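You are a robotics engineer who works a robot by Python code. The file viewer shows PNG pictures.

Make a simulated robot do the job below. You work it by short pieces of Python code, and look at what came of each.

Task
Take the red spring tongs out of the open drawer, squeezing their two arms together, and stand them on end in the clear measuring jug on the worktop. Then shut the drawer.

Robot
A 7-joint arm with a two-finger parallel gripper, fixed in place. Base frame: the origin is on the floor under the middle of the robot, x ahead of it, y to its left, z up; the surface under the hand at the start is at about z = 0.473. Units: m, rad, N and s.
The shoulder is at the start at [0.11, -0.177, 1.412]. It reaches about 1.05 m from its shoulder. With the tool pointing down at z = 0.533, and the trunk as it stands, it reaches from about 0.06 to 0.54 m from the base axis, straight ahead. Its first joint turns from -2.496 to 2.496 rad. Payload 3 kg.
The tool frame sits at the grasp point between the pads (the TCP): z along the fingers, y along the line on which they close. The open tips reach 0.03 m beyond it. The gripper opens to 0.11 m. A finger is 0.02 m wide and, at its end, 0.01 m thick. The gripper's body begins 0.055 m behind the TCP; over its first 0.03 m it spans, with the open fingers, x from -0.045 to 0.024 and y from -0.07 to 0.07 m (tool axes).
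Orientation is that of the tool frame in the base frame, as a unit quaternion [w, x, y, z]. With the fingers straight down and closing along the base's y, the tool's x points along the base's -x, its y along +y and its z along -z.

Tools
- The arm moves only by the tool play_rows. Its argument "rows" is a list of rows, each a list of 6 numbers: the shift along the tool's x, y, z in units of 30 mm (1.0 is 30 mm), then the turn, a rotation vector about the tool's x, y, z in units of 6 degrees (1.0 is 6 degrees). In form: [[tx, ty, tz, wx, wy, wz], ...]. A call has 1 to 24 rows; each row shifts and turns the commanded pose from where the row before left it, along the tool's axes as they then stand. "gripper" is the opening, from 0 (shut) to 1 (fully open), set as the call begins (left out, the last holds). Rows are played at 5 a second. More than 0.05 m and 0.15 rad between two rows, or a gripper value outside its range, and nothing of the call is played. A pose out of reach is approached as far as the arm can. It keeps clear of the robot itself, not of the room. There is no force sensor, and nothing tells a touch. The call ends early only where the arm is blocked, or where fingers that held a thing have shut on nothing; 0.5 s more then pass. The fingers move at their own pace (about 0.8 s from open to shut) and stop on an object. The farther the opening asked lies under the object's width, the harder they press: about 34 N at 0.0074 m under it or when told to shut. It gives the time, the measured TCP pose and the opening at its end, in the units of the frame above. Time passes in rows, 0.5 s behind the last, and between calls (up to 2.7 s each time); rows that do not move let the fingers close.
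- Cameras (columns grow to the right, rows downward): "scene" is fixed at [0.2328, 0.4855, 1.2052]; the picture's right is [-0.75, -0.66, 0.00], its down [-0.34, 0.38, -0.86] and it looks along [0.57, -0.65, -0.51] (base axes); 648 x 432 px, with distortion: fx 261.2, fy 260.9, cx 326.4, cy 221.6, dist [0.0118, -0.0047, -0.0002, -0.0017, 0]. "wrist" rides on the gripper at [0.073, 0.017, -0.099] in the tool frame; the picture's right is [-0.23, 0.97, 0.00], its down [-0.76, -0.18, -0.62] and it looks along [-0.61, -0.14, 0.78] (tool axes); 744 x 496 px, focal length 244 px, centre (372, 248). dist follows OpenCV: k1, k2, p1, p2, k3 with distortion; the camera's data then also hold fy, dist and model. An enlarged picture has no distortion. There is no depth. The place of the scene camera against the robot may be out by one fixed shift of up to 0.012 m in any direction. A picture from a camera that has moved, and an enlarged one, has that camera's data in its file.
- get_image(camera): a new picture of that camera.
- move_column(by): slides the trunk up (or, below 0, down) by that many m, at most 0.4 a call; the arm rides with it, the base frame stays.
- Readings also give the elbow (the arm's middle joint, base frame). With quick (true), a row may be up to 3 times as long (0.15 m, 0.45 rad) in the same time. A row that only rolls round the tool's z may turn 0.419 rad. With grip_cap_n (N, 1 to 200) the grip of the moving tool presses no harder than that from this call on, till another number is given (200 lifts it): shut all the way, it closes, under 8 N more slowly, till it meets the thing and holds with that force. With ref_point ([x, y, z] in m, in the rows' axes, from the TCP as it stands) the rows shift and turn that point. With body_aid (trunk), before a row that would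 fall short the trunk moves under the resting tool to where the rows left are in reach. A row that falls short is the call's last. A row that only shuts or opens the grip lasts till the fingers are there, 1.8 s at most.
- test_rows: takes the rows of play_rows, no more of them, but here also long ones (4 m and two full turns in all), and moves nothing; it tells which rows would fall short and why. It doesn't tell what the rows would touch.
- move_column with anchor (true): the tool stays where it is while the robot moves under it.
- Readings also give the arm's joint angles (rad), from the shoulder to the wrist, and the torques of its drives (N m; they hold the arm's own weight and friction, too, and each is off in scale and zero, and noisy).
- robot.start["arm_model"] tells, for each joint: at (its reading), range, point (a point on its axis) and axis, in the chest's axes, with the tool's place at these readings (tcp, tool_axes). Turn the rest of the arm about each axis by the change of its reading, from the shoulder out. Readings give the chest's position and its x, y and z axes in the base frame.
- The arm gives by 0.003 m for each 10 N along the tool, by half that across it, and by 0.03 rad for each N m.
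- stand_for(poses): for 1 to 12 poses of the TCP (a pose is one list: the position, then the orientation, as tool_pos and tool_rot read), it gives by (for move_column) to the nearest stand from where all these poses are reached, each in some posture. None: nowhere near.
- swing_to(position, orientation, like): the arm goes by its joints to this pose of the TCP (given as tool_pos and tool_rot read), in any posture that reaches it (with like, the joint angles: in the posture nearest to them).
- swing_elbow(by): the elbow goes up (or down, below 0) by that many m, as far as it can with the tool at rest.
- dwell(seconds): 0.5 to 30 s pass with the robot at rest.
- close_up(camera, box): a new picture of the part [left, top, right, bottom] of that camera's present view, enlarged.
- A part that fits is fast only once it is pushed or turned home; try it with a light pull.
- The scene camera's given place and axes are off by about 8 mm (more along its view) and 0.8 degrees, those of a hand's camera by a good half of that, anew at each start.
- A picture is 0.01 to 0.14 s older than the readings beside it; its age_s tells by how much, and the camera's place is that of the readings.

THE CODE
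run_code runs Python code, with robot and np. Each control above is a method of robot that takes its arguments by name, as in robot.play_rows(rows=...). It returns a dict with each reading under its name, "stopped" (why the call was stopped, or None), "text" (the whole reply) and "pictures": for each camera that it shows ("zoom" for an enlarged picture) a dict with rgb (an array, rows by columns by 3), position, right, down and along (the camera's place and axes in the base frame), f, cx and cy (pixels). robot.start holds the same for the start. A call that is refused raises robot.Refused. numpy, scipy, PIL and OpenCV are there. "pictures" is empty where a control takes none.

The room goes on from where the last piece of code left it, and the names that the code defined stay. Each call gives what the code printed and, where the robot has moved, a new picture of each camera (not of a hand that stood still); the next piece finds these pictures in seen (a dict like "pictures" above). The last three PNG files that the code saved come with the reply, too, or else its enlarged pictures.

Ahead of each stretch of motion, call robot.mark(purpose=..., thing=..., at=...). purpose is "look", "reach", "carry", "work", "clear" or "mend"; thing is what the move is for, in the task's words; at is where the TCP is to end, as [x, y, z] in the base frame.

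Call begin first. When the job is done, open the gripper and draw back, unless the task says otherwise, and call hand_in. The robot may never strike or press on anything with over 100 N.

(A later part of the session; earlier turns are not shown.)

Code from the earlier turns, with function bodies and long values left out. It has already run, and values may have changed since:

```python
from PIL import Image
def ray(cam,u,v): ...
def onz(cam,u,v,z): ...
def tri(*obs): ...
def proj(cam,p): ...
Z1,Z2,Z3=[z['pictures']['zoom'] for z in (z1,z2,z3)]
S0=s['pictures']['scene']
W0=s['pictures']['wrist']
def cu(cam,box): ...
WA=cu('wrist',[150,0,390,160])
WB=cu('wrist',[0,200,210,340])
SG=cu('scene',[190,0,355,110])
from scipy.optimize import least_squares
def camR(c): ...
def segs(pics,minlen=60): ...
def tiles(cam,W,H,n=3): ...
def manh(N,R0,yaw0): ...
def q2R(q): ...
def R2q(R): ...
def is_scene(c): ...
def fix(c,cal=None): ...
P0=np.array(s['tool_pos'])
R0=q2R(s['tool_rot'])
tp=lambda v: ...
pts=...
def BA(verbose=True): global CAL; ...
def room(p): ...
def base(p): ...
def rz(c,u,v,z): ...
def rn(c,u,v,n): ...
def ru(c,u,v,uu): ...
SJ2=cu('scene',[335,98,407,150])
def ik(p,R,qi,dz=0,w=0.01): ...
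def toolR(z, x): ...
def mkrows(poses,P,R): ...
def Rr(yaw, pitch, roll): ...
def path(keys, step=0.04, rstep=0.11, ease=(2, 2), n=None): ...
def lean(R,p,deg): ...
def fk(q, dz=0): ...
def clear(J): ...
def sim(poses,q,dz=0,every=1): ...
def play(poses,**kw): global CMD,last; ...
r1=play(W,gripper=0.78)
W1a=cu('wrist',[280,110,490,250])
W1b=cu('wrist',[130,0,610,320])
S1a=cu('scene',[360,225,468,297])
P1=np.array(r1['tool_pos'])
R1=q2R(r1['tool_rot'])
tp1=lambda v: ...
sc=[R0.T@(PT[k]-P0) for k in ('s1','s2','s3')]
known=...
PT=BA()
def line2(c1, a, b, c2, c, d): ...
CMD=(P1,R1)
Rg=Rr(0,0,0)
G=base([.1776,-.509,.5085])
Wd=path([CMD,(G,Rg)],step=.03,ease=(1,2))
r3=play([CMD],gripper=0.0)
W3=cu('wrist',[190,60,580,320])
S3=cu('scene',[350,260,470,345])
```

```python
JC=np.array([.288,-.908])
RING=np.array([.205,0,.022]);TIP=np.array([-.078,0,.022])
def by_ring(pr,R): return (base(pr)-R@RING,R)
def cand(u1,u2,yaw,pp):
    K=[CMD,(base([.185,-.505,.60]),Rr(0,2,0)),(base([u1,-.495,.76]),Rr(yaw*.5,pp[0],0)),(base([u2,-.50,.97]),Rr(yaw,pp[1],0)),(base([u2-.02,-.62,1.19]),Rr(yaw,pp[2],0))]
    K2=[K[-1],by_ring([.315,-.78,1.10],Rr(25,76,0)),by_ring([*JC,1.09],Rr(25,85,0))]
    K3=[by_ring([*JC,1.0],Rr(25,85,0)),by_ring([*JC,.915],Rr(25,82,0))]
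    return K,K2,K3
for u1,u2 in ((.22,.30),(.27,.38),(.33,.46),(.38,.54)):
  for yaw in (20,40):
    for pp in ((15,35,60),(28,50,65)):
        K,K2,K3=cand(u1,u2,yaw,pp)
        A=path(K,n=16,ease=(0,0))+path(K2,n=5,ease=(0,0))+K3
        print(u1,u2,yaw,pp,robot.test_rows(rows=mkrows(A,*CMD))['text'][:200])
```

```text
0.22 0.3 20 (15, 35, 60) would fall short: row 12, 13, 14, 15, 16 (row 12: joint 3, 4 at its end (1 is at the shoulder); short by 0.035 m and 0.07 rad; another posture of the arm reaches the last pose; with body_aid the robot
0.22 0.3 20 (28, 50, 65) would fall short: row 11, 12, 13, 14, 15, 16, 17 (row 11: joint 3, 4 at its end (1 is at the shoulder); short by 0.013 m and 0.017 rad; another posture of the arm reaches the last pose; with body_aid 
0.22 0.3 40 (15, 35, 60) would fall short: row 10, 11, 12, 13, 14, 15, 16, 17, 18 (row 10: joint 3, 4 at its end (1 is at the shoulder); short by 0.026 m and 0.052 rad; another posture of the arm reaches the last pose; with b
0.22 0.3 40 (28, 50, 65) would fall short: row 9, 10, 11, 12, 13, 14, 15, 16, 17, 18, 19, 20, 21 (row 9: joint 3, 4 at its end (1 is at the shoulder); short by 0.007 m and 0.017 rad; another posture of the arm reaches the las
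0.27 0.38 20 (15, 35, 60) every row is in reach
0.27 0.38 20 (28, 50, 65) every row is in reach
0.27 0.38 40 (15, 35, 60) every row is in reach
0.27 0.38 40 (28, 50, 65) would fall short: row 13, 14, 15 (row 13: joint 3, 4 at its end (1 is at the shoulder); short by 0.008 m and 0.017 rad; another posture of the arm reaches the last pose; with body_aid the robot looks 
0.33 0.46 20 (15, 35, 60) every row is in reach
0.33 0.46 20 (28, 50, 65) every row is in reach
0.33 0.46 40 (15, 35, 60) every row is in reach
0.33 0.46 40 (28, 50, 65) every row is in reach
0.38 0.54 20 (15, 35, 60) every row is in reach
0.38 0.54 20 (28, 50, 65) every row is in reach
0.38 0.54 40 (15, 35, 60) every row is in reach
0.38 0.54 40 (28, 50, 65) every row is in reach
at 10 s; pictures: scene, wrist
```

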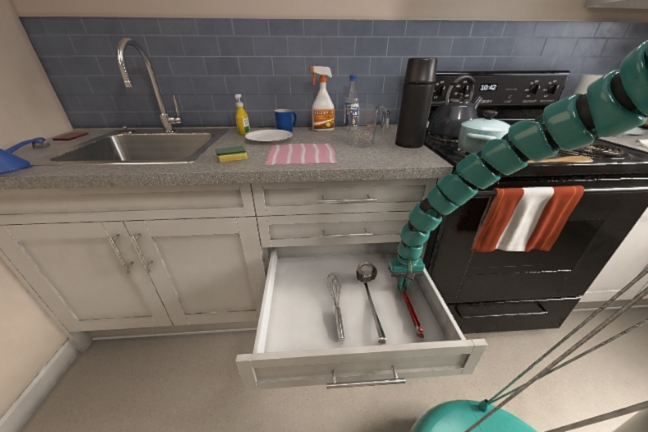

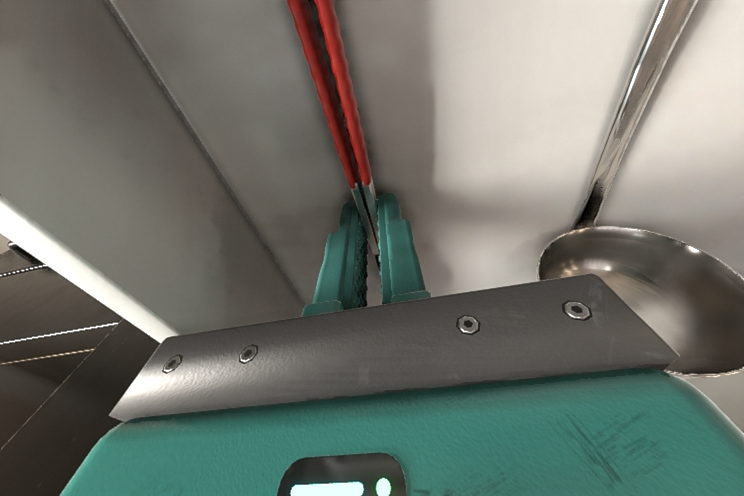

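```python
K=[CMD,(base([.185,-.503,.60]),Rr(0,2,0)),(base([.28,-.483,.76]),Rr(11,15,0)),(base([.40,-.495,.97]),Rr(22,35,0)),(base([.38,-.64,1.195]),Rr(22,57,0))]
K2=[K[-1],by_ring([.315,-.78,1.10],Rr(25,76,0)),by_ring([*JC,1.09],Rr(25,85,0))]
t1=robot.test_rows(rows=mkrows(path(K,n=16,ease=(0,0))+path(K2,n=5,ease=(0,0))+K3,*CMD));print(t1['text'])
A=path(K,n=24,ease=(3,2));rows=np.array(mkrows(A,*CMD))
t2=robot.test_rows(rows=rows.tolist());print(t2['text'],np.linalg.norm(rows[:,:3],axis=1).max()*.03)
cl=[]
for p,R in A:
    pp=np.array([room(p+R@(TIP+(RING-TIP)*a)) for a in np.linspace(0,1,15)])
    cl.append(np.hypot(np.maximum(pp[:,1]+.616,0),np.maximum(pp[:,2]-.908,0)).min())
print(np.round(cl,3))
if t1['every row is in reach'] and t2['every row is in reach'] and min(cl)>.025:
    robot.mark(purpose='carry',thing='red spring tongs',at=[float(v) for v in K3[-1][0]])
    r4=play(A)
```

```text
every row is in reach
every row is in reach 0.03721454017482411
[0.029 0.03  0.032 0.034 0.038 0.043 0.047 0.051 0.053 0.054 0.054 0.054
 0.053 0.057 0.08  0.111 0.133 0.146 0.149 0.146 0.138 0.125 0.121 0.121]
at 10 s; pictures: scene, wrist
```

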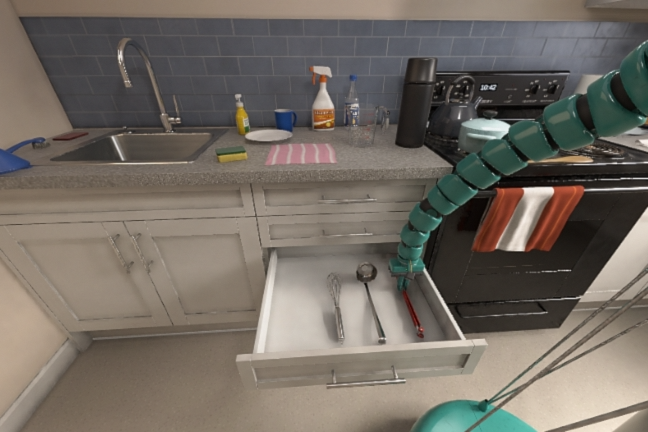

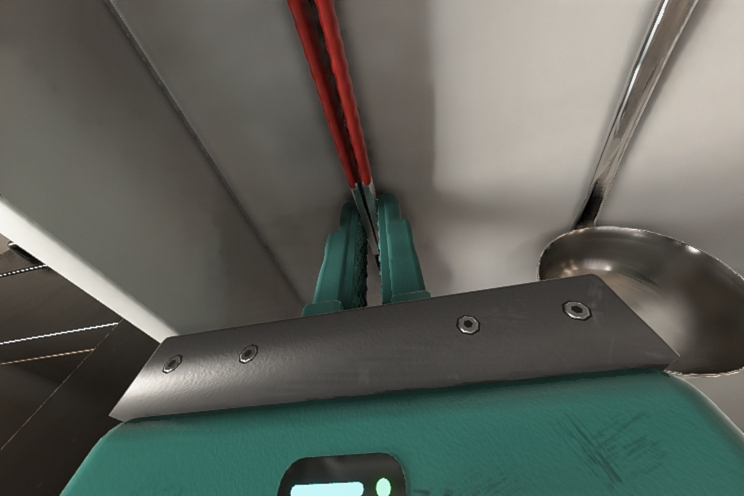

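```python
ok=lambda t:t['text'].startswith('every row')
robot.mark(purpose='carry',thing='red spring tongs',at=[float(v) for v in K3[-1][0]])
r4=play(A)
W4=cu('wrist',[170,0,440,180]);S4=cu('scene',[285,45,465,165])
```

```text
time_s: 19.2
tool_pos: [0.7171, -0.1855, 1.1959]
tool_rot: [0.467, 0.181, 0.86, -0.097]
finger_gap: 0.0085
joint angles: [-0.063, 0.271, -0.473, 0.527, -1.312, -0.529, -0.199]
joint torques: [-1.04, 13.61, -0.74, 1.95, 0.34, 1.23, -0.12]
elbow: [0.4109, -0.0046, 1.1733]
joints allow a turn about the tool's z of: [3.142, -2.967]
trunk travel left (down, up): [-0.718, 0.172]
chest position: [0.0032, -0.0018, 1.327]
chest axes: [[1.0, 0.0, -0.0018], [0.0, 1.0, 0.0009], [0.0018, -0.0009, 1.0]]
stopped None room [ 0.3775 -0.6373  1.1959] err [-0.0025  0.0027  0.0009] [ 0.0661 -0.1102 -0.5576]
at 19 s; pictures: scene, wrist, 088_zoom.png, 089_zoom.png
```

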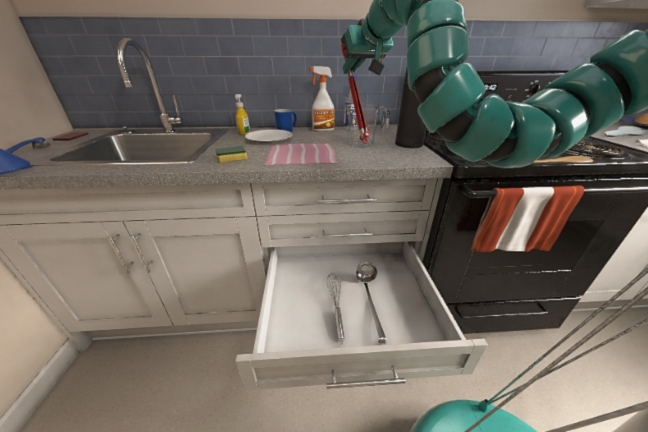

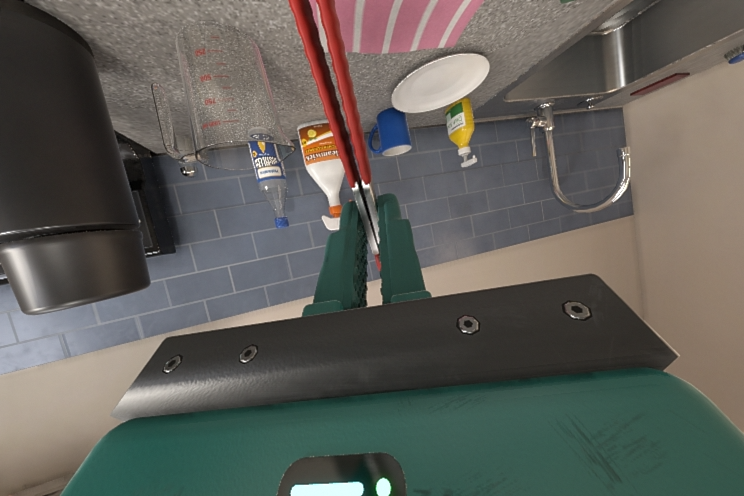

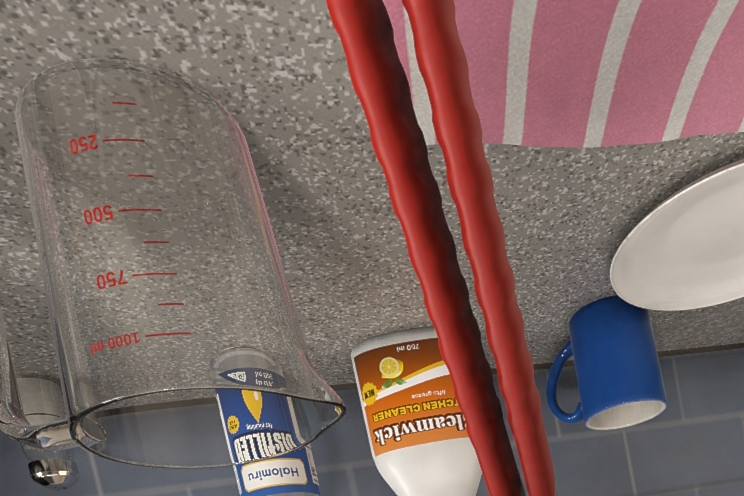

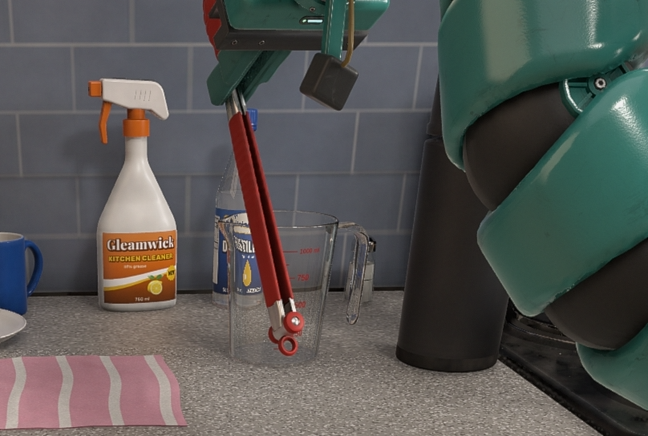

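```python
P4=np.array(r4['tool_pos']);R4=q2R(r4['tool_rot']);tp4=lambda v:P4+R4@np.array(v)
pts['m1000L'].append((W4,192,333));pts['m1000R'].append((W4,146,336));pts['m250L'].append((W4,144,141));pts['m250R'].append((W4,103,140));pts['spout'].append((W4,345,408))
PT=BA();print()
print('ring centre pred',proj(fix(S4),tp4([.195,0,.021])),'rivet',proj(fix(S4),tp4([.181,0,.007])),'grip end',proj(fix(S4),tp4([.024,0,.016])))
# rim: circle fit from three views
rimobs=[(W4,*a) for a in [(71,428),(90,450),(130,463),(180,468),(230,465),(100,405),(150,393),(200,388),(250,389)]]+[(SJ2,*a) for a in [(391,66),(350,77),(300,80),(250,80),(200,79),(250,43),(300,45),(350,51)]]+[(WB,*a) for a in [(10,299),(100,329),(200,375),(10,445),(100,472),(200,485)]]
def frim(x):
    return [np.hypot(*(rz(c,u,v,x[2])[:2]-x[:2]))-x[3] for c,u,v in rimobs]
rr=least_squares(frim,[.29,-.908,1.053,.06]);print(rr.x,np.round(rr.fun,3))
baseobs=[(W4,*a) for a in [(30,80),(60,63),(100,58),(150,65),(200,88)]]+[(SJ2,*a) for a in [(150,394),(200,405),(250,408),(300,404),(330,396)]]+[(WB,*a) for a in [(320,75),(400,87),(460,122),(500,168)]]
rb=least_squares(lambda x:[np.hypot(*(rz(c,u,v,x[0])[:2]-rr.x[:2]))-x[1] for c,u,v in baseobs],[.908,.05]);print(rb.x,np.round(rb.fun,3))
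W4b=cu('wrist',[190,60,580,320])
Image.fromarray(np.hstack([W3['rgb'][:,180:500],W4b['rgb'][:,180:500]]).astype(np.uint8)).save('cmp.png')
```

```text
h1L [ 0.7794 -0.1029  0.7939] [ 0.4766 -0.6252  0.7939] [0.0004 0.0004]
h1R [ 0.6388 -0.2481  0.7919] [ 0.2745 -0.6279  0.7919] [0.0005 0.0005]
h2L [ 0.779  -0.1034  0.651 ] [ 0.476  -0.6253  0.651 ] [0.0009 0.0009]
h2R [ 0.6391 -0.2471  0.6482] [ 0.2754 -0.6274  0.6482] [0. 0.]
tipL [ 0.562  -0.2652  0.4898] [ 0.2082 -0.5855  0.4898] [0.0018 0.0013 0.001 ]
tipR [ 0.515  -0.3144  0.4876] [ 0.1402 -0.5869  0.4876] [0.0021 0.0016 0.0012]
m1000L [ 0.8167 -0.3945  1.0312] [ 0.2962 -0.8572  1.0312] [0.0006 0.0002 0.0008]
m1000R [ 0.804  -0.4077  1.0308] [ 0.2778 -0.8575  1.0308] [0.0004 0.0003 0.0007]
m250L [ 0.8204 -0.4011  0.9449] [ 0.2941 -0.8646  0.9449] [0.0004 0.0004 0.0003]
m250R [ 0.8083 -0.4121  0.9449] [ 0.2778 -0.8638  0.9449] [0.0003 0.0004 0.0004]
spout [ 0.891  -0.3853  1.054 ] [ 0.355  -0.9035  1.054 ] [0.0004 0.0003 0.0003]
s1 [0.7394 0.0947 1.2258] [ 0.5885 -0.4575  1.2258] [0.0003 0.0003]
s2 [0.7396 0.0739 1.2256] [ 0.5739 -0.4723  1.2256] [0.0001 0.0001]
s3 [0.7393 0.0236 1.2258] [ 0.5381 -0.5075  1.2258] [0.0001 0.0001]
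stL [ 0.519  -0.2282  0.4915] [ 0.2041 -0.5289  0.4915] [0.0002 0.0002]
stR [ 0.478  -0.27    0.4909] [ 0.1456 -0.5293  0.4909] [0.0004 0.0004]
grL [ 0.4845 -0.2006  0.4944] [ 0.1994 -0.485   0.4944] [0.0001 0.0001]
grR [ 0.4502 -0.2357  0.4929] [ 0.1503 -0.4854  0.4929] [0.0003 0.0003]
[ 0.9644  0.746  -0.1182] [ 0.002  -0.0136 -0.0007] [ 0.0018  0.4235 -0.0545] [ 0.     -0.0002  0.0059] 45.1588384229019
[ 2.4606 -3.9572] [ 3.7919 -1.1153] [-2.558   0.1129] [-2.1627  2.015 ] [-2.3915  0.3199] [-0.9888  1.8962] [3.274  1.1861] [ 3.0566 -1.0226] [ 2.417  -0.7698] [-1.1203 -0.8463] [ 1.6067 -0.8914] 
ring centre pred [291.8043 336.1486] rivet [296.8468 311.086 ] grip end [243.813  111.7486]
[ 0.2839 -0.9176  1.0539  0.0587] [ 0.001  0.     0.002  0.003  0.002  0.    -0.001 -0.001  0.     0.001
 -0.001 -0.002 -0.002  0.003  0.    -0.001 -0.003  0.002  0.     0.001
 -0.001 -0.002 -0.002]
[0.9088 0.051 ] [-0.    -0.    -0.    -0.    -0.001  0.002  0.    -0.    -0.001 -0.
  0.     0.003  0.001 -0.002]
at 19 s; pictures: cmp.png
```

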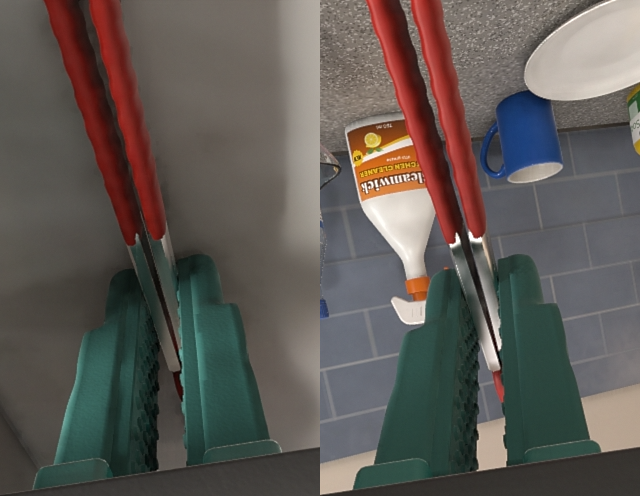

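```python
def intool(c,P,R):
    c=fix(c);o=dict(c);o['position']=R.T@(c['position']-P)
    for k in('right','down','along'):o[k]=R.T@c[k]
    return o
P3=np.array(r3['tool_pos']);R3=q2R(r3['tool_rot'])
CC,e=tri((intool(SG,P0,R0),385,50),(intool(S1a,P1,R1),344,148),(intool(S4,P4,R4),329,81));print('cam cube',CC,e)
print('ring',tri((intool(S3,P3,R3),381,389),(intool(S4,P4,R4),288,345)),'rivet',tri((intool(S3,P3,R3),380,353),(intool(S4,P4,R4),294,322)))
print('gripend',tri((intool(S3,P3,R3),294,159),(intool(S4,P4,R4),240,114)))
JC=np.array([.284,-.916]);RING=np.array([.207,0,.025])
Rc=R0.T@camR(W0)
g=np.linspace(-.016,.016,5);cube=np.array([CC+Rc@[a,b,c] for a in g for b in g for c in g])
body=np.array([[.024,y,z] for y in np.linspace(-.07,.07,15) for z in (-.055,-.07,-.085)]);fing=np.array([[.01,y,z] for y in np.linspace(-.06,.06,13) for z in np.linspace(-.05,.03,9)])
def jugclear(p,R):
    out=[]
    for S in (cube,body,fing):
        X=np.array([room(p+R@v) for v in S]);rad=np.hypot(*(X[:,:2]-JC).T)
        out.append(np.hypot(np.maximum(rad-.061,0),np.maximum(X[:,2]-1.055,0)).min())
    return np.round(out,3)
for pit in (90,85,82,80,77):
    p,R=by_ring([*JC,.913],Rr(25,pit,0));print(pit,room(p),jugclear(p,R))
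K2=[CMD,by_ring([.318,-.76,1.095],Rr(25,73,0)),by_ring([JC[0]+.003,JC[1]+.025,1.092],Rr(25,84,0)),by_ring([*JC,1.04],Rr(25,85,0)),by_ring([*JC,.935],Rr(25,82,0))]
B=path(K2,step=.032,ease=(2,3))
for p,R in B: print(room(p+R@RING),jugclear(p,R))
print(robot.test_rows(rows=mkrows(B+[by_ring([*JC,.913],Rr(25,80,0))],*CMD))['text'])
sim(B,np.array(r4['joint angles']),every=3)
```

```text
cam cube [ 0.0822  0.0205 -0.1138] [0.0010926962051023823, 0.00042118702008467324, 0.0012167020139851633]
ring (array([0.2003, 0.0029, 0.0227]), [0.0009844604976043823, 0.00098446049760431]) rivet (array([0.1877, 0.0024, 0.0073]), [0.0018285840233869, 0.001828584023386964])
gripend (array([0.0243, 0.0019, 0.0167]), [0.0012274445982288096, 0.0012274445982288207])
90 [ 0.2734 -0.8933  1.12  ] [0.055 0.045 0.055]
85 [ 0.2811 -0.9098  1.1214] [0.045 0.047 0.054]
82 [ 0.2857 -0.9197  1.1215] [0.038 0.05  0.052]
80 [ 0.2888 -0.9263  1.1212] [0.033 0.052 0.051]
77 [ 0.2934 -0.9361  1.1203] [0.026 0.054 0.049]
[ 0.3423 -0.5652  1.0144] [0.349 0.283 0.21 ]
[ 0.3412 -0.5826  1.0274] [0.34  0.28  0.208]
[ 0.3387 -0.6098  1.0459] [0.327 0.276 0.209]
[ 0.3355 -0.6388  1.0631] [0.314 0.273 0.212]
[ 0.3314 -0.6701  1.0779] [0.3   0.271 0.218]
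[ 0.3265 -0.7042  1.0892] [0.283 0.267 0.223]
[ 0.3209 -0.7411  1.0949] [0.263 0.26  0.227]
[ 0.3144 -0.7793  1.0941] [0.238 0.25  0.228]
[ 0.3054 -0.8168  1.0927] [0.216 0.241 0.229]
[ 0.2956 -0.8536  1.0921] [0.196 0.234 0.231]
[ 0.2872 -0.8898  1.092 ] [0.177 0.228 0.232]
[ 0.2847 -0.9081  1.0686] [0.148 0.203 0.209]
[ 0.284  -0.9161  1.0395] [0.119 0.174 0.18 ]
[ 0.2838 -0.9197  1.0098] [0.092 0.144 0.15 ]
[ 0.2835 -0.9206  0.9799] [0.067 0.115 0.12 ]
[ 0.2835 -0.9192  0.9574] [0.051 0.094 0.097]
[ 0.2838 -0.9173  0.9424] [0.043 0.079 0.082]
[ 0.284 -0.916  0.935] [0.04  0.072 0.074]
every row is in reach
[ 0.3757 -0.6484  1.2026] [-0.02  0.28 -0.47  0.52 -1.27 -0.53 -0.21] 0.0 0.0 el [ 0.2856 -0.3074  1.1764] clear 0.376 14 0.379
[ 0.3636 -0.7037  1.2592] [ 0.15  0.31 -0.48  0.5  -1.12 -0.53 -0.25] 0.0 0.0 el [ 0.2729 -0.3664  1.2008] clear 0.378 7 0.34
[ 0.3386 -0.7793  1.2991] [ 0.39  0.32 -0.46  0.46 -0.85 -0.49 -0.24] 0.0 0.0 el [ 0.2354 -0.4411  1.2027] clear 0.33 8 0.281
[ 0.2986 -0.8599  1.3005] [ 0.6   0.31 -0.42  0.42 -0.54 -0.4  -0.22] 0.0 0.0 el [ 0.179  -0.5064  1.1729] clear 0.276 8 0.197
[ 0.2811 -0.9099  1.2479] [ 0.69  0.29 -0.37  0.37 -0.35 -0.3  -0.21] 0.0 0.0 el [ 0.1427 -0.5348  1.1304] clear 0.239 8 0.127
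[ 0.2835 -0.9192  1.1659] [ 0.7   0.26 -0.34  0.34 -0.29 -0.25 -0.23] 0.0 0.0 el [ 0.1338 -0.5275  1.0855] clear 0.203 9 0.113
[ 0.2857 -0.9197  1.1435] [ 0.69  0.26 -0.33  0.33 -0.29 -0.24 -0.22] 0.0 0.0 el [ 0.1326 -0.5251  1.0757] clear 0.195 9 0.114
at 19 s; pictures: scene, wrist
```

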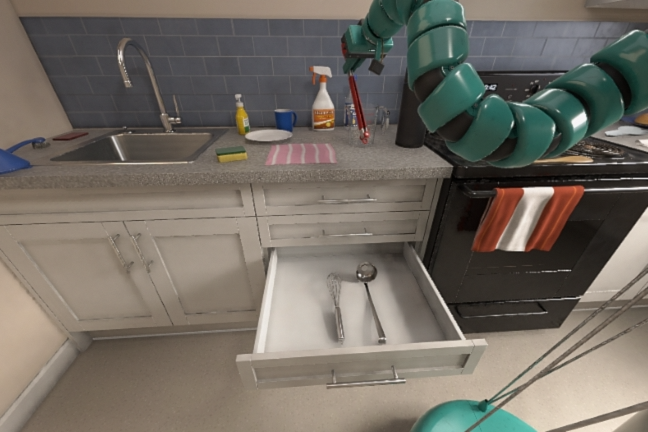

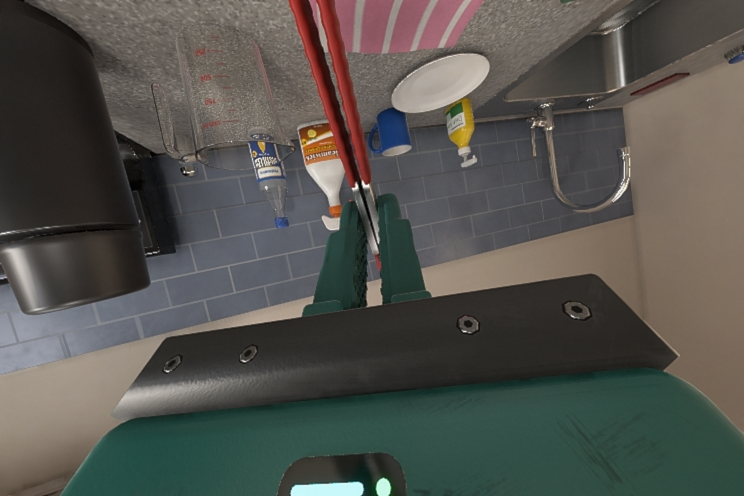

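```python
RING=np.array([.2095,.002,.023])
K2=[CMD,by_ring([.318,-.76,1.095],Rr(23,73,0)),by_ring([JC[0]+.003,JC[1]+.025,1.092],Rr(23,82,0)),by_ring([JC[0],JC[1]+.002,1.04],Rr(23,82,0)),by_ring([*JC,.932],Rr(23,79,0))]
B=path(K2,step=.032,ease=(2,3))
t=robot.test_rows(rows=mkrows(B,*CMD));print(t['text'])
if ok(t):
    r5=play(B)
    W5=cu('wrist',[130,0,610,320]);S5=cu('scene',[300,55,444,151]);S5b=cu('scene',[335,98,407,150])
```

```text
every row is in reach
time_s: 24.0
tool_pos: [0.861, -0.4551, 1.1434]
tool_rot: [0.626, 0.147, 0.756, -0.122]
finger_gap: 0.0085
joint angles: [0.843, 0.267, -0.45, 0.293, -0.524, -0.237, -0.136]
joint torques: [-1.28, 14.18, -4.56, 8.01, 0.16, 1.38, -0.03]
elbow: [0.4696, -0.2762, 1.0993]
joints allow a turn about the tool's z of: [3.142, -2.967]
trunk travel left (down, up): [-0.718, 0.172]
chest position: [0.0023, -0.003, 1.3257]
chest axes: [[1.0, -0.0001, -0.0021], [0.0001, 1.0, 0.0022], [0.0021, -0.0022, 1.0]]
stopped None room [ 0.2844 -0.9314  1.1434] err [-0.0045  0.0014  0.0014] [-0.2462 -0.0779 -0.1858]
at 24 s; pictures: scene, wrist, 096_zoom.png, 097_zoom.png, 098_zoom.png
```

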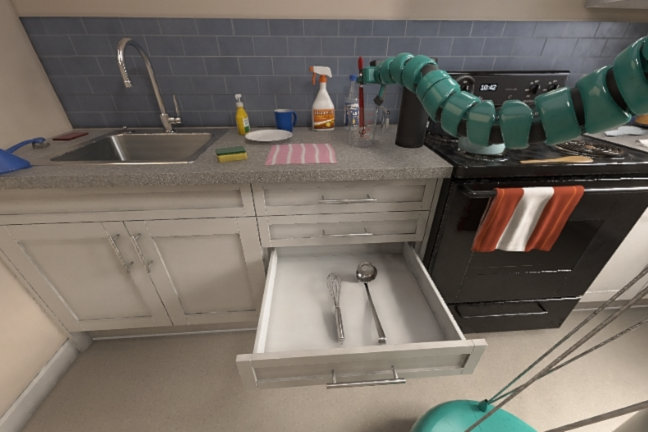

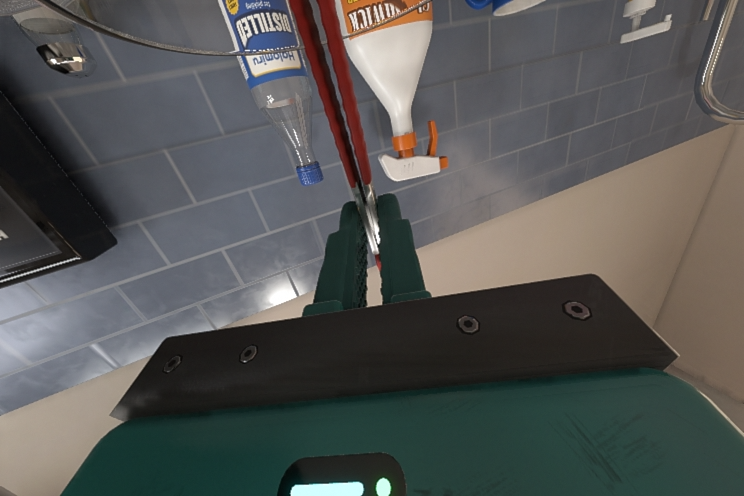

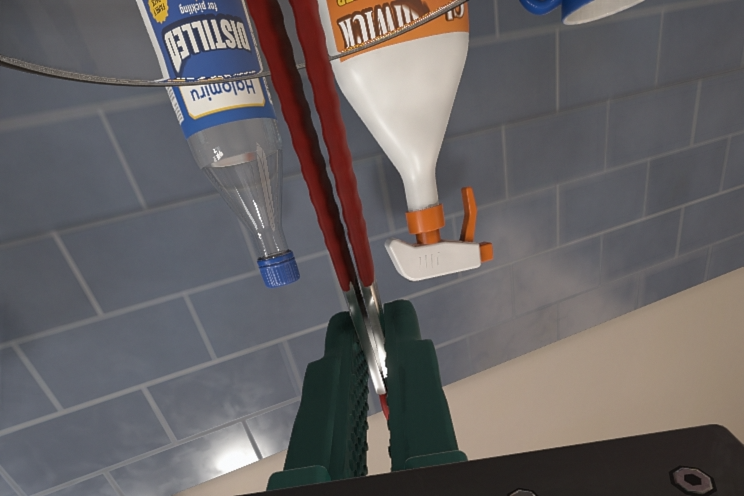

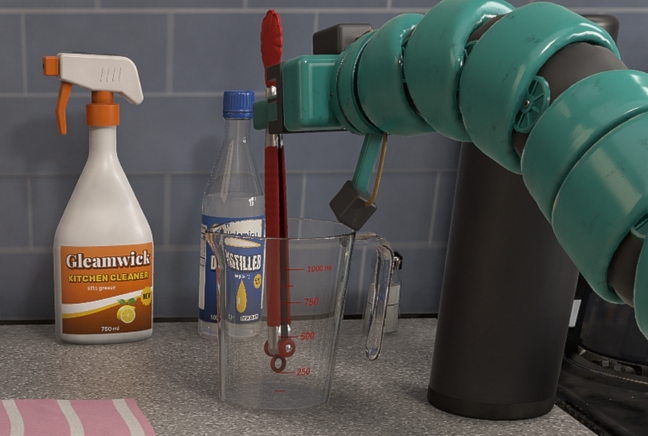

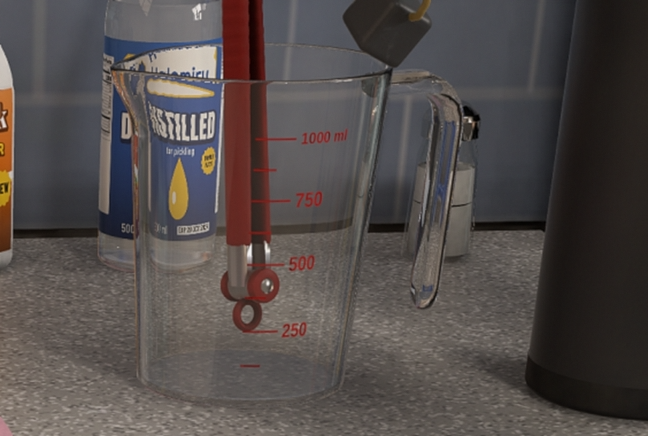

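```python
P5=np.array(r5['tool_pos']);R5=q2R(r5['tool_rot']);tp5=lambda v:P5+R5@np.array(v)
print('ring end pred',room(tp5(RING)),proj(fix(S5b),tp5(RING)),'seen',rn(S5b,247,333,-.916))
for z in (.909,.913,.917): print(z,proj(fix(S5b),base([*JC,z])),proj(fix(S5b),base([JC[0]+.009,JC[1]+.046,z])),proj(fix(S5b),base([JC[0]-.009,JC[1]-.046,z])))
for a in [(5,60),(100,79),(200,81),(300,66),(400,33),(470,8)]:
    X=rz(W5,*a,1.0535);print(X,np.hypot(*(X[:2]-JC)))
im=Image.fromarray(S5b['rgb'].astype(np.uint8)).crop((120,260,370,420)).resize((1000,640),Image.LANCZOS);im.save('c.png')
```

```text
ring end pred [ 0.2798 -0.9155  0.9333] [251.7194 329.5989] seen [ 0.2819 -0.916   0.9316]
0.909 [239.6491 379.6252] [238.2358 406.2017] [240.9632 354.9154]
0.913 [240.2039 371.4502] [238.8087 397.771 ] [241.5009 346.9817]
0.917 [240.7608 363.2434] [239.3839 389.3061] [242.0406 339.0182]
[ 0.2299 -0.943   1.0535] 0.06044332975317419
[ 0.243  -0.9612  1.0535] 0.06104177317725779
[ 0.2671 -0.9753  1.0535] 0.06170816974111107
[ 0.2986 -0.9772  1.0535] 0.06287403753485632
[ 0.3277 -0.9626  1.0535] 0.06389360469682243
[ 0.3454 -0.952   1.0535] 0.07120146486453291
at 24 s; pictures: c.png
```

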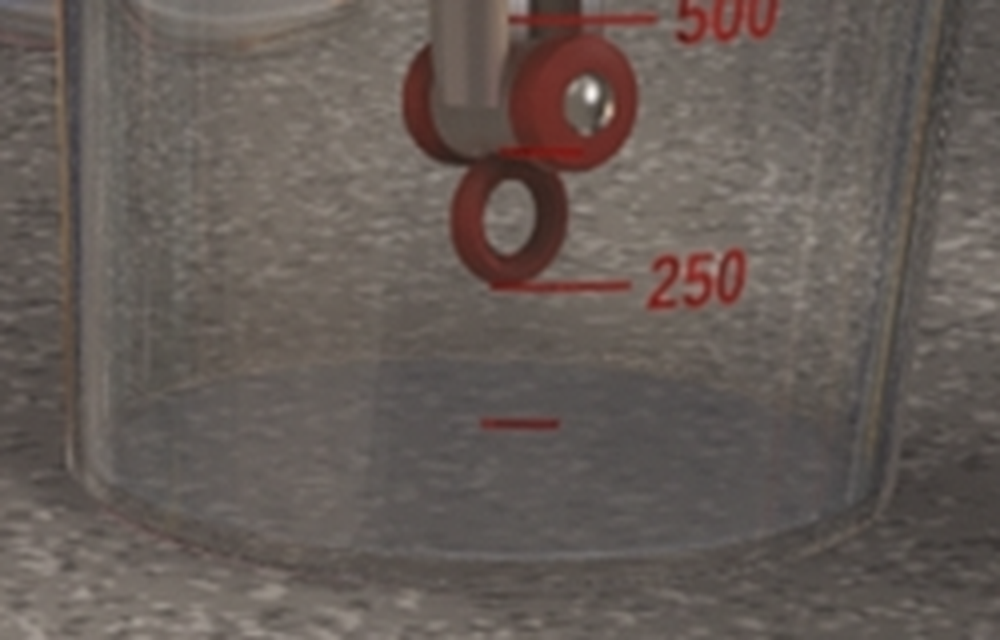

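```python
ringc=room(CMD[0]+CMD[1]@RING)
goal=by_ring(ringc+[.002,-.001,-.019],Rr(23,76,0));print(jugclear(*goal))
r6=play(path([CMD,goal],n=3,ease=(0,1)))
S6=cu('scene',[335,98,407,150])
```

```text
[0.019 0.057 0.05 ]
time_s: 25.0
tool_pos: [0.8712, -0.4581, 1.1235]
tool_rot: [0.607, 0.151, 0.772, -0.118]
finger_gap: 0.0085
joint angles: [0.836, 0.284, -0.421, 0.269, -0.524, -0.236, -0.054]
joint torques: [-0.63, 16.04, -4.52, 9.09, 0.18, 1.51, -0.16]
elbow: [0.4767, -0.2878, 1.099]
joints allow a turn about the tool's z of: [2.967, -3.316]
trunk travel left (down, up): [-0.718, 0.172]
chest position: [0.0025, -0.0031, 1.3257]
chest axes: [[1.0, 0.0, -0.0022], [0.0, 1.0, 0.0022], [0.0022, -0.0022, 1.0]]
stopped None room [ 0.2895 -0.9408  1.1235] err [-0.0057  0.0031  0.0017] [-0.2894 -0.1918 -0.2427]
at 25 s; pictures: scene, wrist, 101_zoom.png
```

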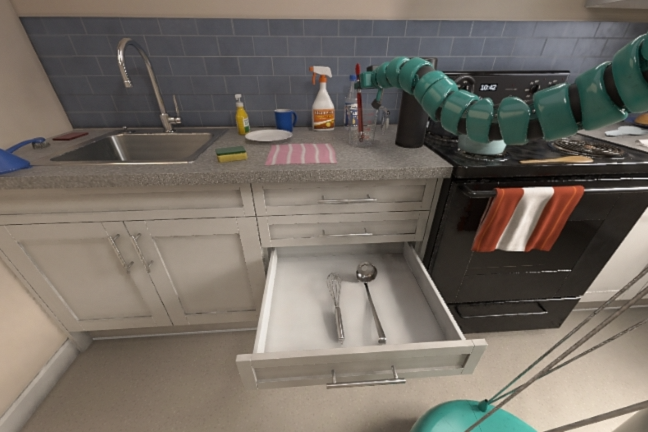

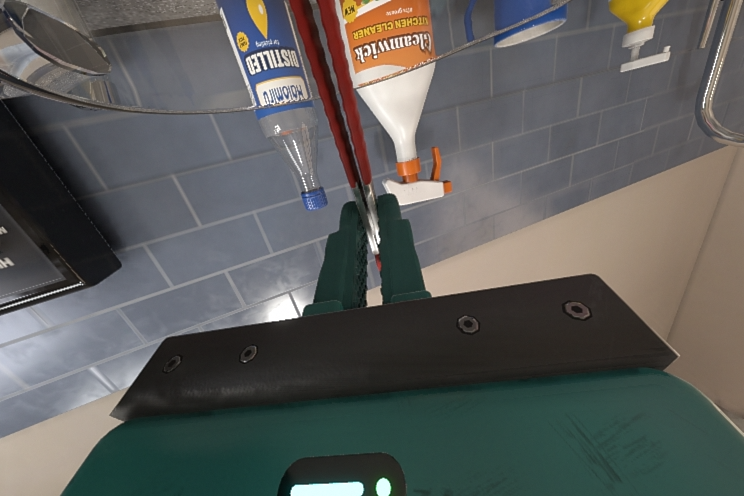

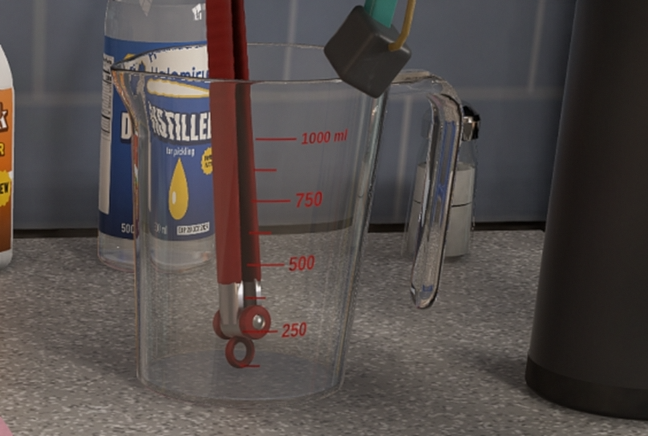

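```python
back=CMD[0]-CMD[1][:,2]*.10
robot.mark(purpose='clear',thing='red spring tongs',at=[float(v) for v in back])
r7=play([CMD],gripper=0.9)
S7=cu('scene',[300,55,444,151]);S7b=cu('scene',[335,98,407,150])
```

```text
time_s: 26.5
tool_pos: [0.8736, -0.4577, 1.1233]
tool_rot: [0.606, 0.152, 0.772, -0.117]
finger_gap: 0.0993
joint angles: [0.834, 0.286, -0.421, 0.269, -0.524, -0.239, -0.049]
joint torques: [-1.07, 13.42, -3.06, 6.05, 0.14, 0.69, -0.14]
elbow: [0.4773, -0.287, 1.1006]
joints allow a turn about the tool's z of: [2.967, -3.316]
trunk travel left (down, up): [-0.718, 0.172]
chest position: [0.0022, -0.0029, 1.3257]
chest axes: [[1.0, 0.0, -0.002], [0.0, 1.0, 0.0021], [0.002, -0.0021, 1.0]]
stopped None room [ 0.2915 -0.9422  1.1233] err [-0.0038  0.0017  0.0015] [-0.1249 -0.275  -0.2756]
at 27 s; pictures: scene, wrist, 104_zoom.png, 105_zoom.png
```

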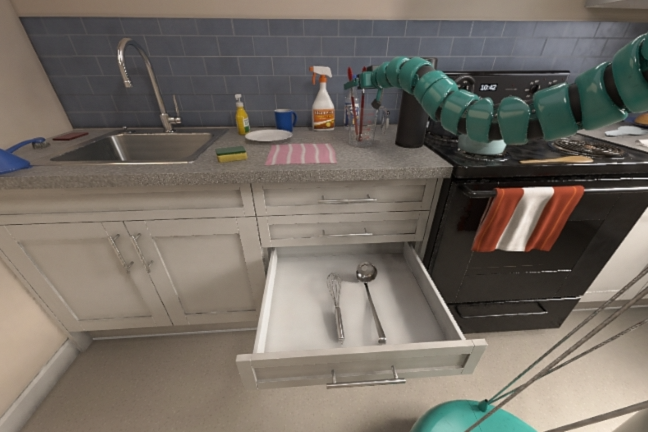

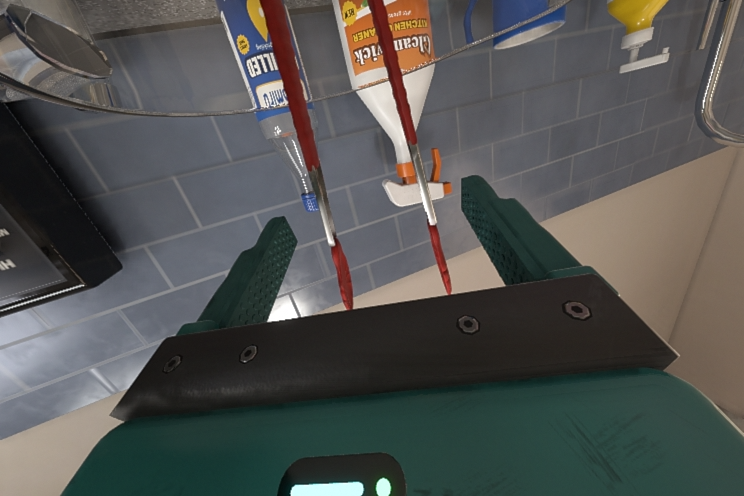

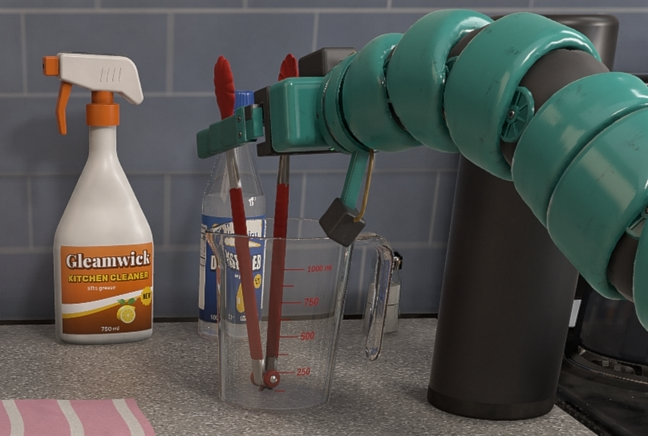

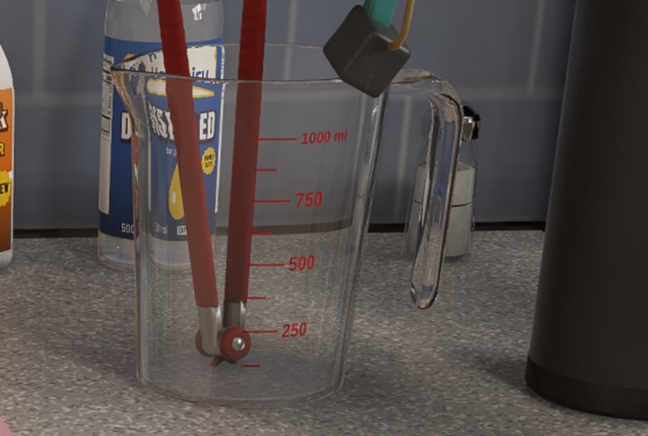

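```python
SH=cu('scene',[312,345,420,417])
for z in (.50,.507,.514): print(z,rz(Z3,247,383,z),rz(Z3,429,371,z))
print('foot',rz(S0,483,402,.15),rz(S0,483,402,.25))
EDGE=np.array([-.01,0,.03])
def by_edge(pe,R): return (base(pe)-R@EDGE,R)
def pl(P): return [*map(float,P[0]),*R2q(P[1])]
for p0,p1 in ((45,45),(25,45),(55,55),(35,55)):
    ps=[by_edge([.376,n,.507],Rr(0,p0+(p1-p0)*a,0)) for n,a in ((-.13,0),(-.3,.33),(-.45,.66),(-.625,1))]
    print(p0,p1,robot.stand_for(poses=[pl(P) for P in ps])['text'])
    for dz in (-.12,-.2):
        print(' dz',dz);sim(ps,np.array([-.8,.1,-.2,.2,-1,-.1,0.]),dz)
```

```text
0.5 [ 0.4767 -0.1771  0.5   ] [ 0.2737 -0.176   0.5   ]
0.507 [ 0.4769 -0.1737  0.507 ] [ 0.276  -0.1726  0.507 ]
0.514 [ 0.4772 -0.1703  0.514 ] [ 0.2782 -0.1692  0.514 ]
foot [-0.0949 -0.2564  0.15  ] [-0.0384 -0.2163  0.25  ]
45 45 by: -0.3
 dz -0.12
[ 0.376  -0.1017  0.5211] [-1.21  0.24 -0.1   0.09 -0.78 -0.54  2.35] 0.0003 0.001 el [ 0.2221 -0.0146  0.8226] clear 0.476 3 0.651
[ 0.376  -0.2717  0.5211] [-1.03  0.12 -0.03  0.25 -0.81 -0.54  1.93] 0.0001 0.0 el [ 0.1745 -0.1282  0.77  ] clear 0.444 5 0.651
[ 0.376  -0.4217  0.5211] [-0.83  0.11  0.05  0.26 -0.7  -0.47  1.72] 0.0 0.0 el [ 0.1743 -0.2215  0.7648] clear 0.299 14 0.582
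[ 0.376  -0.5967  0.5211] [-0.52  0.2   0.1   0.13 -0.73 -0.31  1.61] 0.0002 0.0 el [ 0.2165 -0.3304  0.7959] clear 0.124 14 0.432
 dz -0.2
[ 0.376  -0.1017  0.5211] [-0.98  0.16 -0.29  0.22 -1.2  -0.62  2.03] 0.0001 0.0 el [ 0.1798 -0.0068  0.7532] clear 0.436 4 0.651
[ 0.376  -0.2717  0.5211] [-0.8   0.08 -0.22  0.33 -1.22 -0.56  1.62] 0.0001 0.0 el [ 0.1593 -0.0924  0.7166] clear 0.424 4 0.647
[ 0.376  -0.4217  0.5211] [-0.55  0.08 -0.15  0.35 -1.06 -0.5   1.39] 0.0 0.0 el [ 0.17   -0.1834  0.7049] clear 0.299 14 0.582
[ 0.376  -0.5967  0.5211] [-0.26  0.14 -0.06  0.28 -0.84 -0.41  1.23] 0.0 0.0 el [ 0.1965 -0.3102  0.7183] clear 0.124 14 0.432
25 45 by: -0.3
 dz -0.12
[ 0.376  -0.1083  0.53  ] [-0.69  0.11 -0.35  0.24 -1.08 -0.52  1.9 ] 0.0001 0.0 el [ 0.1742 -0.0489  0.8185] clear 0.433 4 0.64
[ 0.376  -0.2758  0.5273] [-0.53  0.08 -0.27  0.29 -1.09 -0.48  1.6 ] 0.0 0.0 el [ 0.169  -0.1202  0.7907] clear 0.42 14 0.639
[ 0.376  -0.4236  0.5244] [-0.37  0.1  -0.18  0.27 -1.02 -0.42  1.49] 0.0 0.0 el [ 0.1817 -0.2045  0.7765] clear 0.285 14 0.569
[ 0.376  -0.5967  0.5211] [-0.23  0.2  -0.05  0.14 -1.   -0.32  1.6 ] 0.0001 0.0 el [ 0.2158 -0.3296  0.7942] clear 0.124 14 0.432
 dz -0.2
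[ 0.376  -0.1083  0.53  ] [-0.69  0.09 -0.46  0.31 -1.31 -0.56  1.68] 0.0001 0.0 el [ 0.1601 -0.019   0.779 ] clear 0.421 4 0.643
[ 0.376  -0.2758  0.5273] [-0.52  0.06 -0.39  0.37 -1.31 -0.51  1.36] 0.0 0.0 el [ 0.1682 -0.0873  0.7502] clear 0.418 4 0.642
[ 0.376  -0.4236  0.5244] [-0.3   0.07 -0.3   0.35 -1.2  -0.46  1.21] 0.0 0.0 el [ 0.1855 -0.1724  0.7284] clear 0.285 14 0.569
[ 0.376  -0.5967  0.5211] [-0.07  0.14 -0.18  0.27 -1.05 -0.38  1.21] 0.0 0.0 el [ 0.2049 -0.3006  0.7248] clear 0.124 14 0.432
55 55 by: -0.3
 dz -0.12
[ 0.376  -0.0997  0.516 ] [-1.4   0.28 -0.03  0.02 -0.74 -0.53  2.49] 0.0207 0.044 el [0.2269 0.0118 0.8342] clear 0.488 3 0.651
[ 0.376  -0.2697  0.516 ] [-1.31  0.16  0.07  0.15 -0.72 -0.53  2.17] 0.0002 0.0 el [ 0.1989 -0.1082  0.7756] clear 0.466 14 0.651
[ 0.376  -0.4197  0.516 ] [-1.14  0.13  0.16  0.17 -0.65 -0.46  2.  ] 0.0 0.0 el [ 0.1917 -0.2072  0.7668] clear 0.316 14 0.597
[ 0.376  -0.5947  0.516 ] [-0.5   0.24  0.05  0.02 -1.22 -0.29  2.09] 0.0009 0.001 el [ 0.2441 -0.3178  0.8025] clear 0.141 14 0.445
 dz -0.2
[ 0.376  -0.0997  0.516 ] [-1.18  0.22 -0.17  0.15 -1.03 -0.64  2.22] 0.0002 0.001 el [0.2023 0.0061 0.7518] clear 0.449 3 0.651
[ 0.376  -0.2697  0.516 ] [-1.03  0.11 -0.1   0.29 -1.11 -0.6   1.82] 0.0001 0.0 el [ 0.1639 -0.098   0.7008] clear 0.434 4 0.651
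[ 0.376  -0.4197  0.516 ] [-0.8   0.08 -0.01  0.32 -0.99 -0.52  1.62] 0.0 0.0 el [ 0.1633 -0.1919  0.6894] clear 0.316 14 0.597
[ 0.376  -0.5947  0.516 ] [-0.53  0.14  0.08  0.25 -0.84 -0.4   1.51] 0.0 0.0 el [ 0.1884 -0.3051  0.7055] clear 0.141 14 0.446
35 55 by: -0.3
 dz -0.12
[ 0.376  -0.1046  0.5258] [-0.9   0.16 -0.25  0.19 -0.99 -0.54  2.11] 0.0001 0.0 el [ 0.1906 -0.0387  0.813 ] clear 0.445 4 0.649
[ 0.376  -0.2726  0.5228] [-0.76  0.11 -0.17  0.25 -1.05 -0.51  1.83] 0.0 0.0 el [ 0.1717 -0.1176  0.7773] clear 0.435 5 0.644
[ 0.376  -0.421   0.5195] [-0.62  0.12 -0.07  0.23 -1.03 -0.44  1.75] 0.0 0.0 el [ 0.1811 -0.2007  0.7644] clear 0.305 14 0.587
[ 0.376  -0.5947  0.516 ] [-0.39  0.24 -0.    0.03 -1.29 -0.3   2.07] 0.0007 0.001 el [ 0.2391 -0.3202  0.7993] clear 0.141 14 0.445
 dz -0.2
[ 0.376  -0.1046  0.5258] [-0.82  0.12 -0.38  0.28 -1.28 -0.59  1.86] 0.0001 0.0 el [ 0.1662 -0.0132  0.7639] clear 0.426 4 0.646
[ 0.376  -0.2726  0.5228] [-0.67  0.07 -0.3   0.34 -1.31 -0.53  1.56] 0.0 0.0 el [ 0.1613 -0.0854  0.7286] clear 0.421 4 0.643
[ 0.376  -0.421   0.5195] [-0.48  0.08 -0.2   0.33 -1.23 -0.47  1.43] 0.0 0.0 el [ 0.173  -0.1699  0.7066] clear 0.305 14 0.587
[ 0.376  -0.5947  0.516 ] [-0.26  0.14 -0.08  0.24 -1.13 -0.37  1.47] 0.0001 0.0 el [ 0.1967 -0.2914  0.7066] clear 0.141 14 0.446
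at 27 s; pictures: scene, wrist, 107_zoom.png
```

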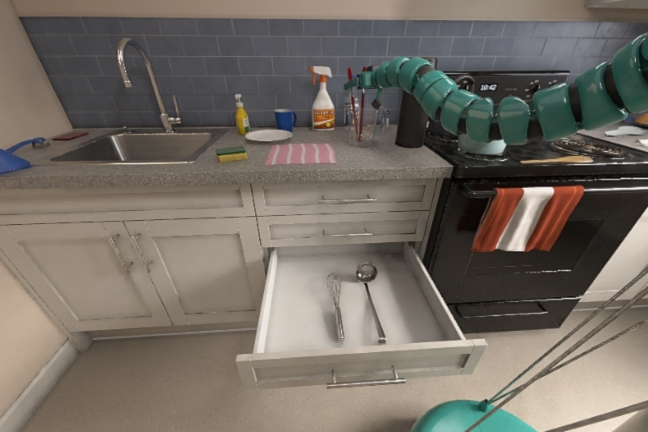

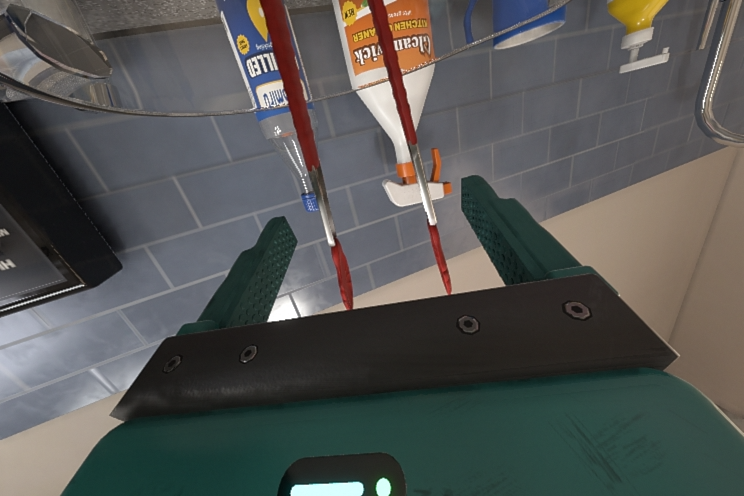

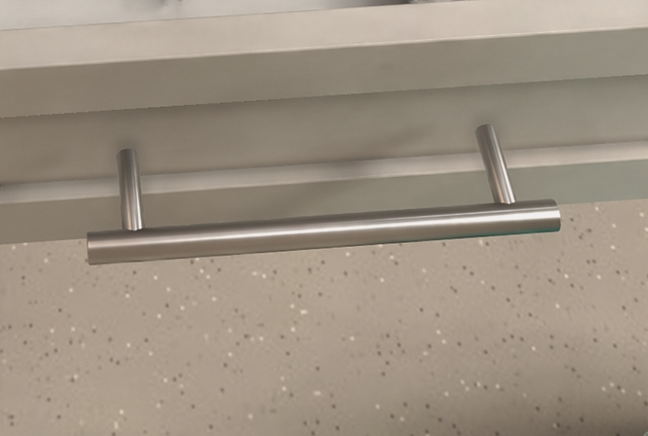

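```python
P7=np.array(r7['tool_pos']);R7=q2R(r7['tool_rot'])
def plan(dz,p0,p1,um=.40):
    K=[CMD,(CMD[0]-CMD[1][:,2]*.06,CMD[1]),(base([.29,-.70,1.14]),Rr(22,66,0)),(base([um,-.42,1.02]),Rr(15,48,0)),by_edge([.376,-.125,.507-dz],Rr(0,p0,0))]
    push=[by_edge([.376,n,.507-dz],Rr(0,p0+(p1-p0)*a,0)) for n,a in ((-.25,.2),(-.375,.47),(-.5,.74),(-.63,1))]
    return K,push
for dz in (-.15,-.2,-.25,-.3):
    for p0,p1 in ((45,45),(30,48),(20,48)):
        K,push=plan(dz,p0,p1)
        print(dz,p0,p1,robot.test_rows(rows=mkrows(path(K,n=20,ease=(0,0))+push,*CMD))['text'][:170])
```

```text
-0.15 45 45 every row is in reach
-0.15 30 48 every row is in reach
-0.15 20 48 every row is in reach
-0.2 45 45 every row is in reach
-0.2 30 48 every row is in reach
-0.2 20 48 every row is in reach
-0.25 45 45 every row is in reach
-0.25 30 48 every row is in reach
-0.25 20 48 every row is in reach
-0.3 45 45 every row is in reach
-0.3 30 48 every row is in reach
-0.3 20 48 every row is in reach
at 27 s; pictures: scene, wrist
```

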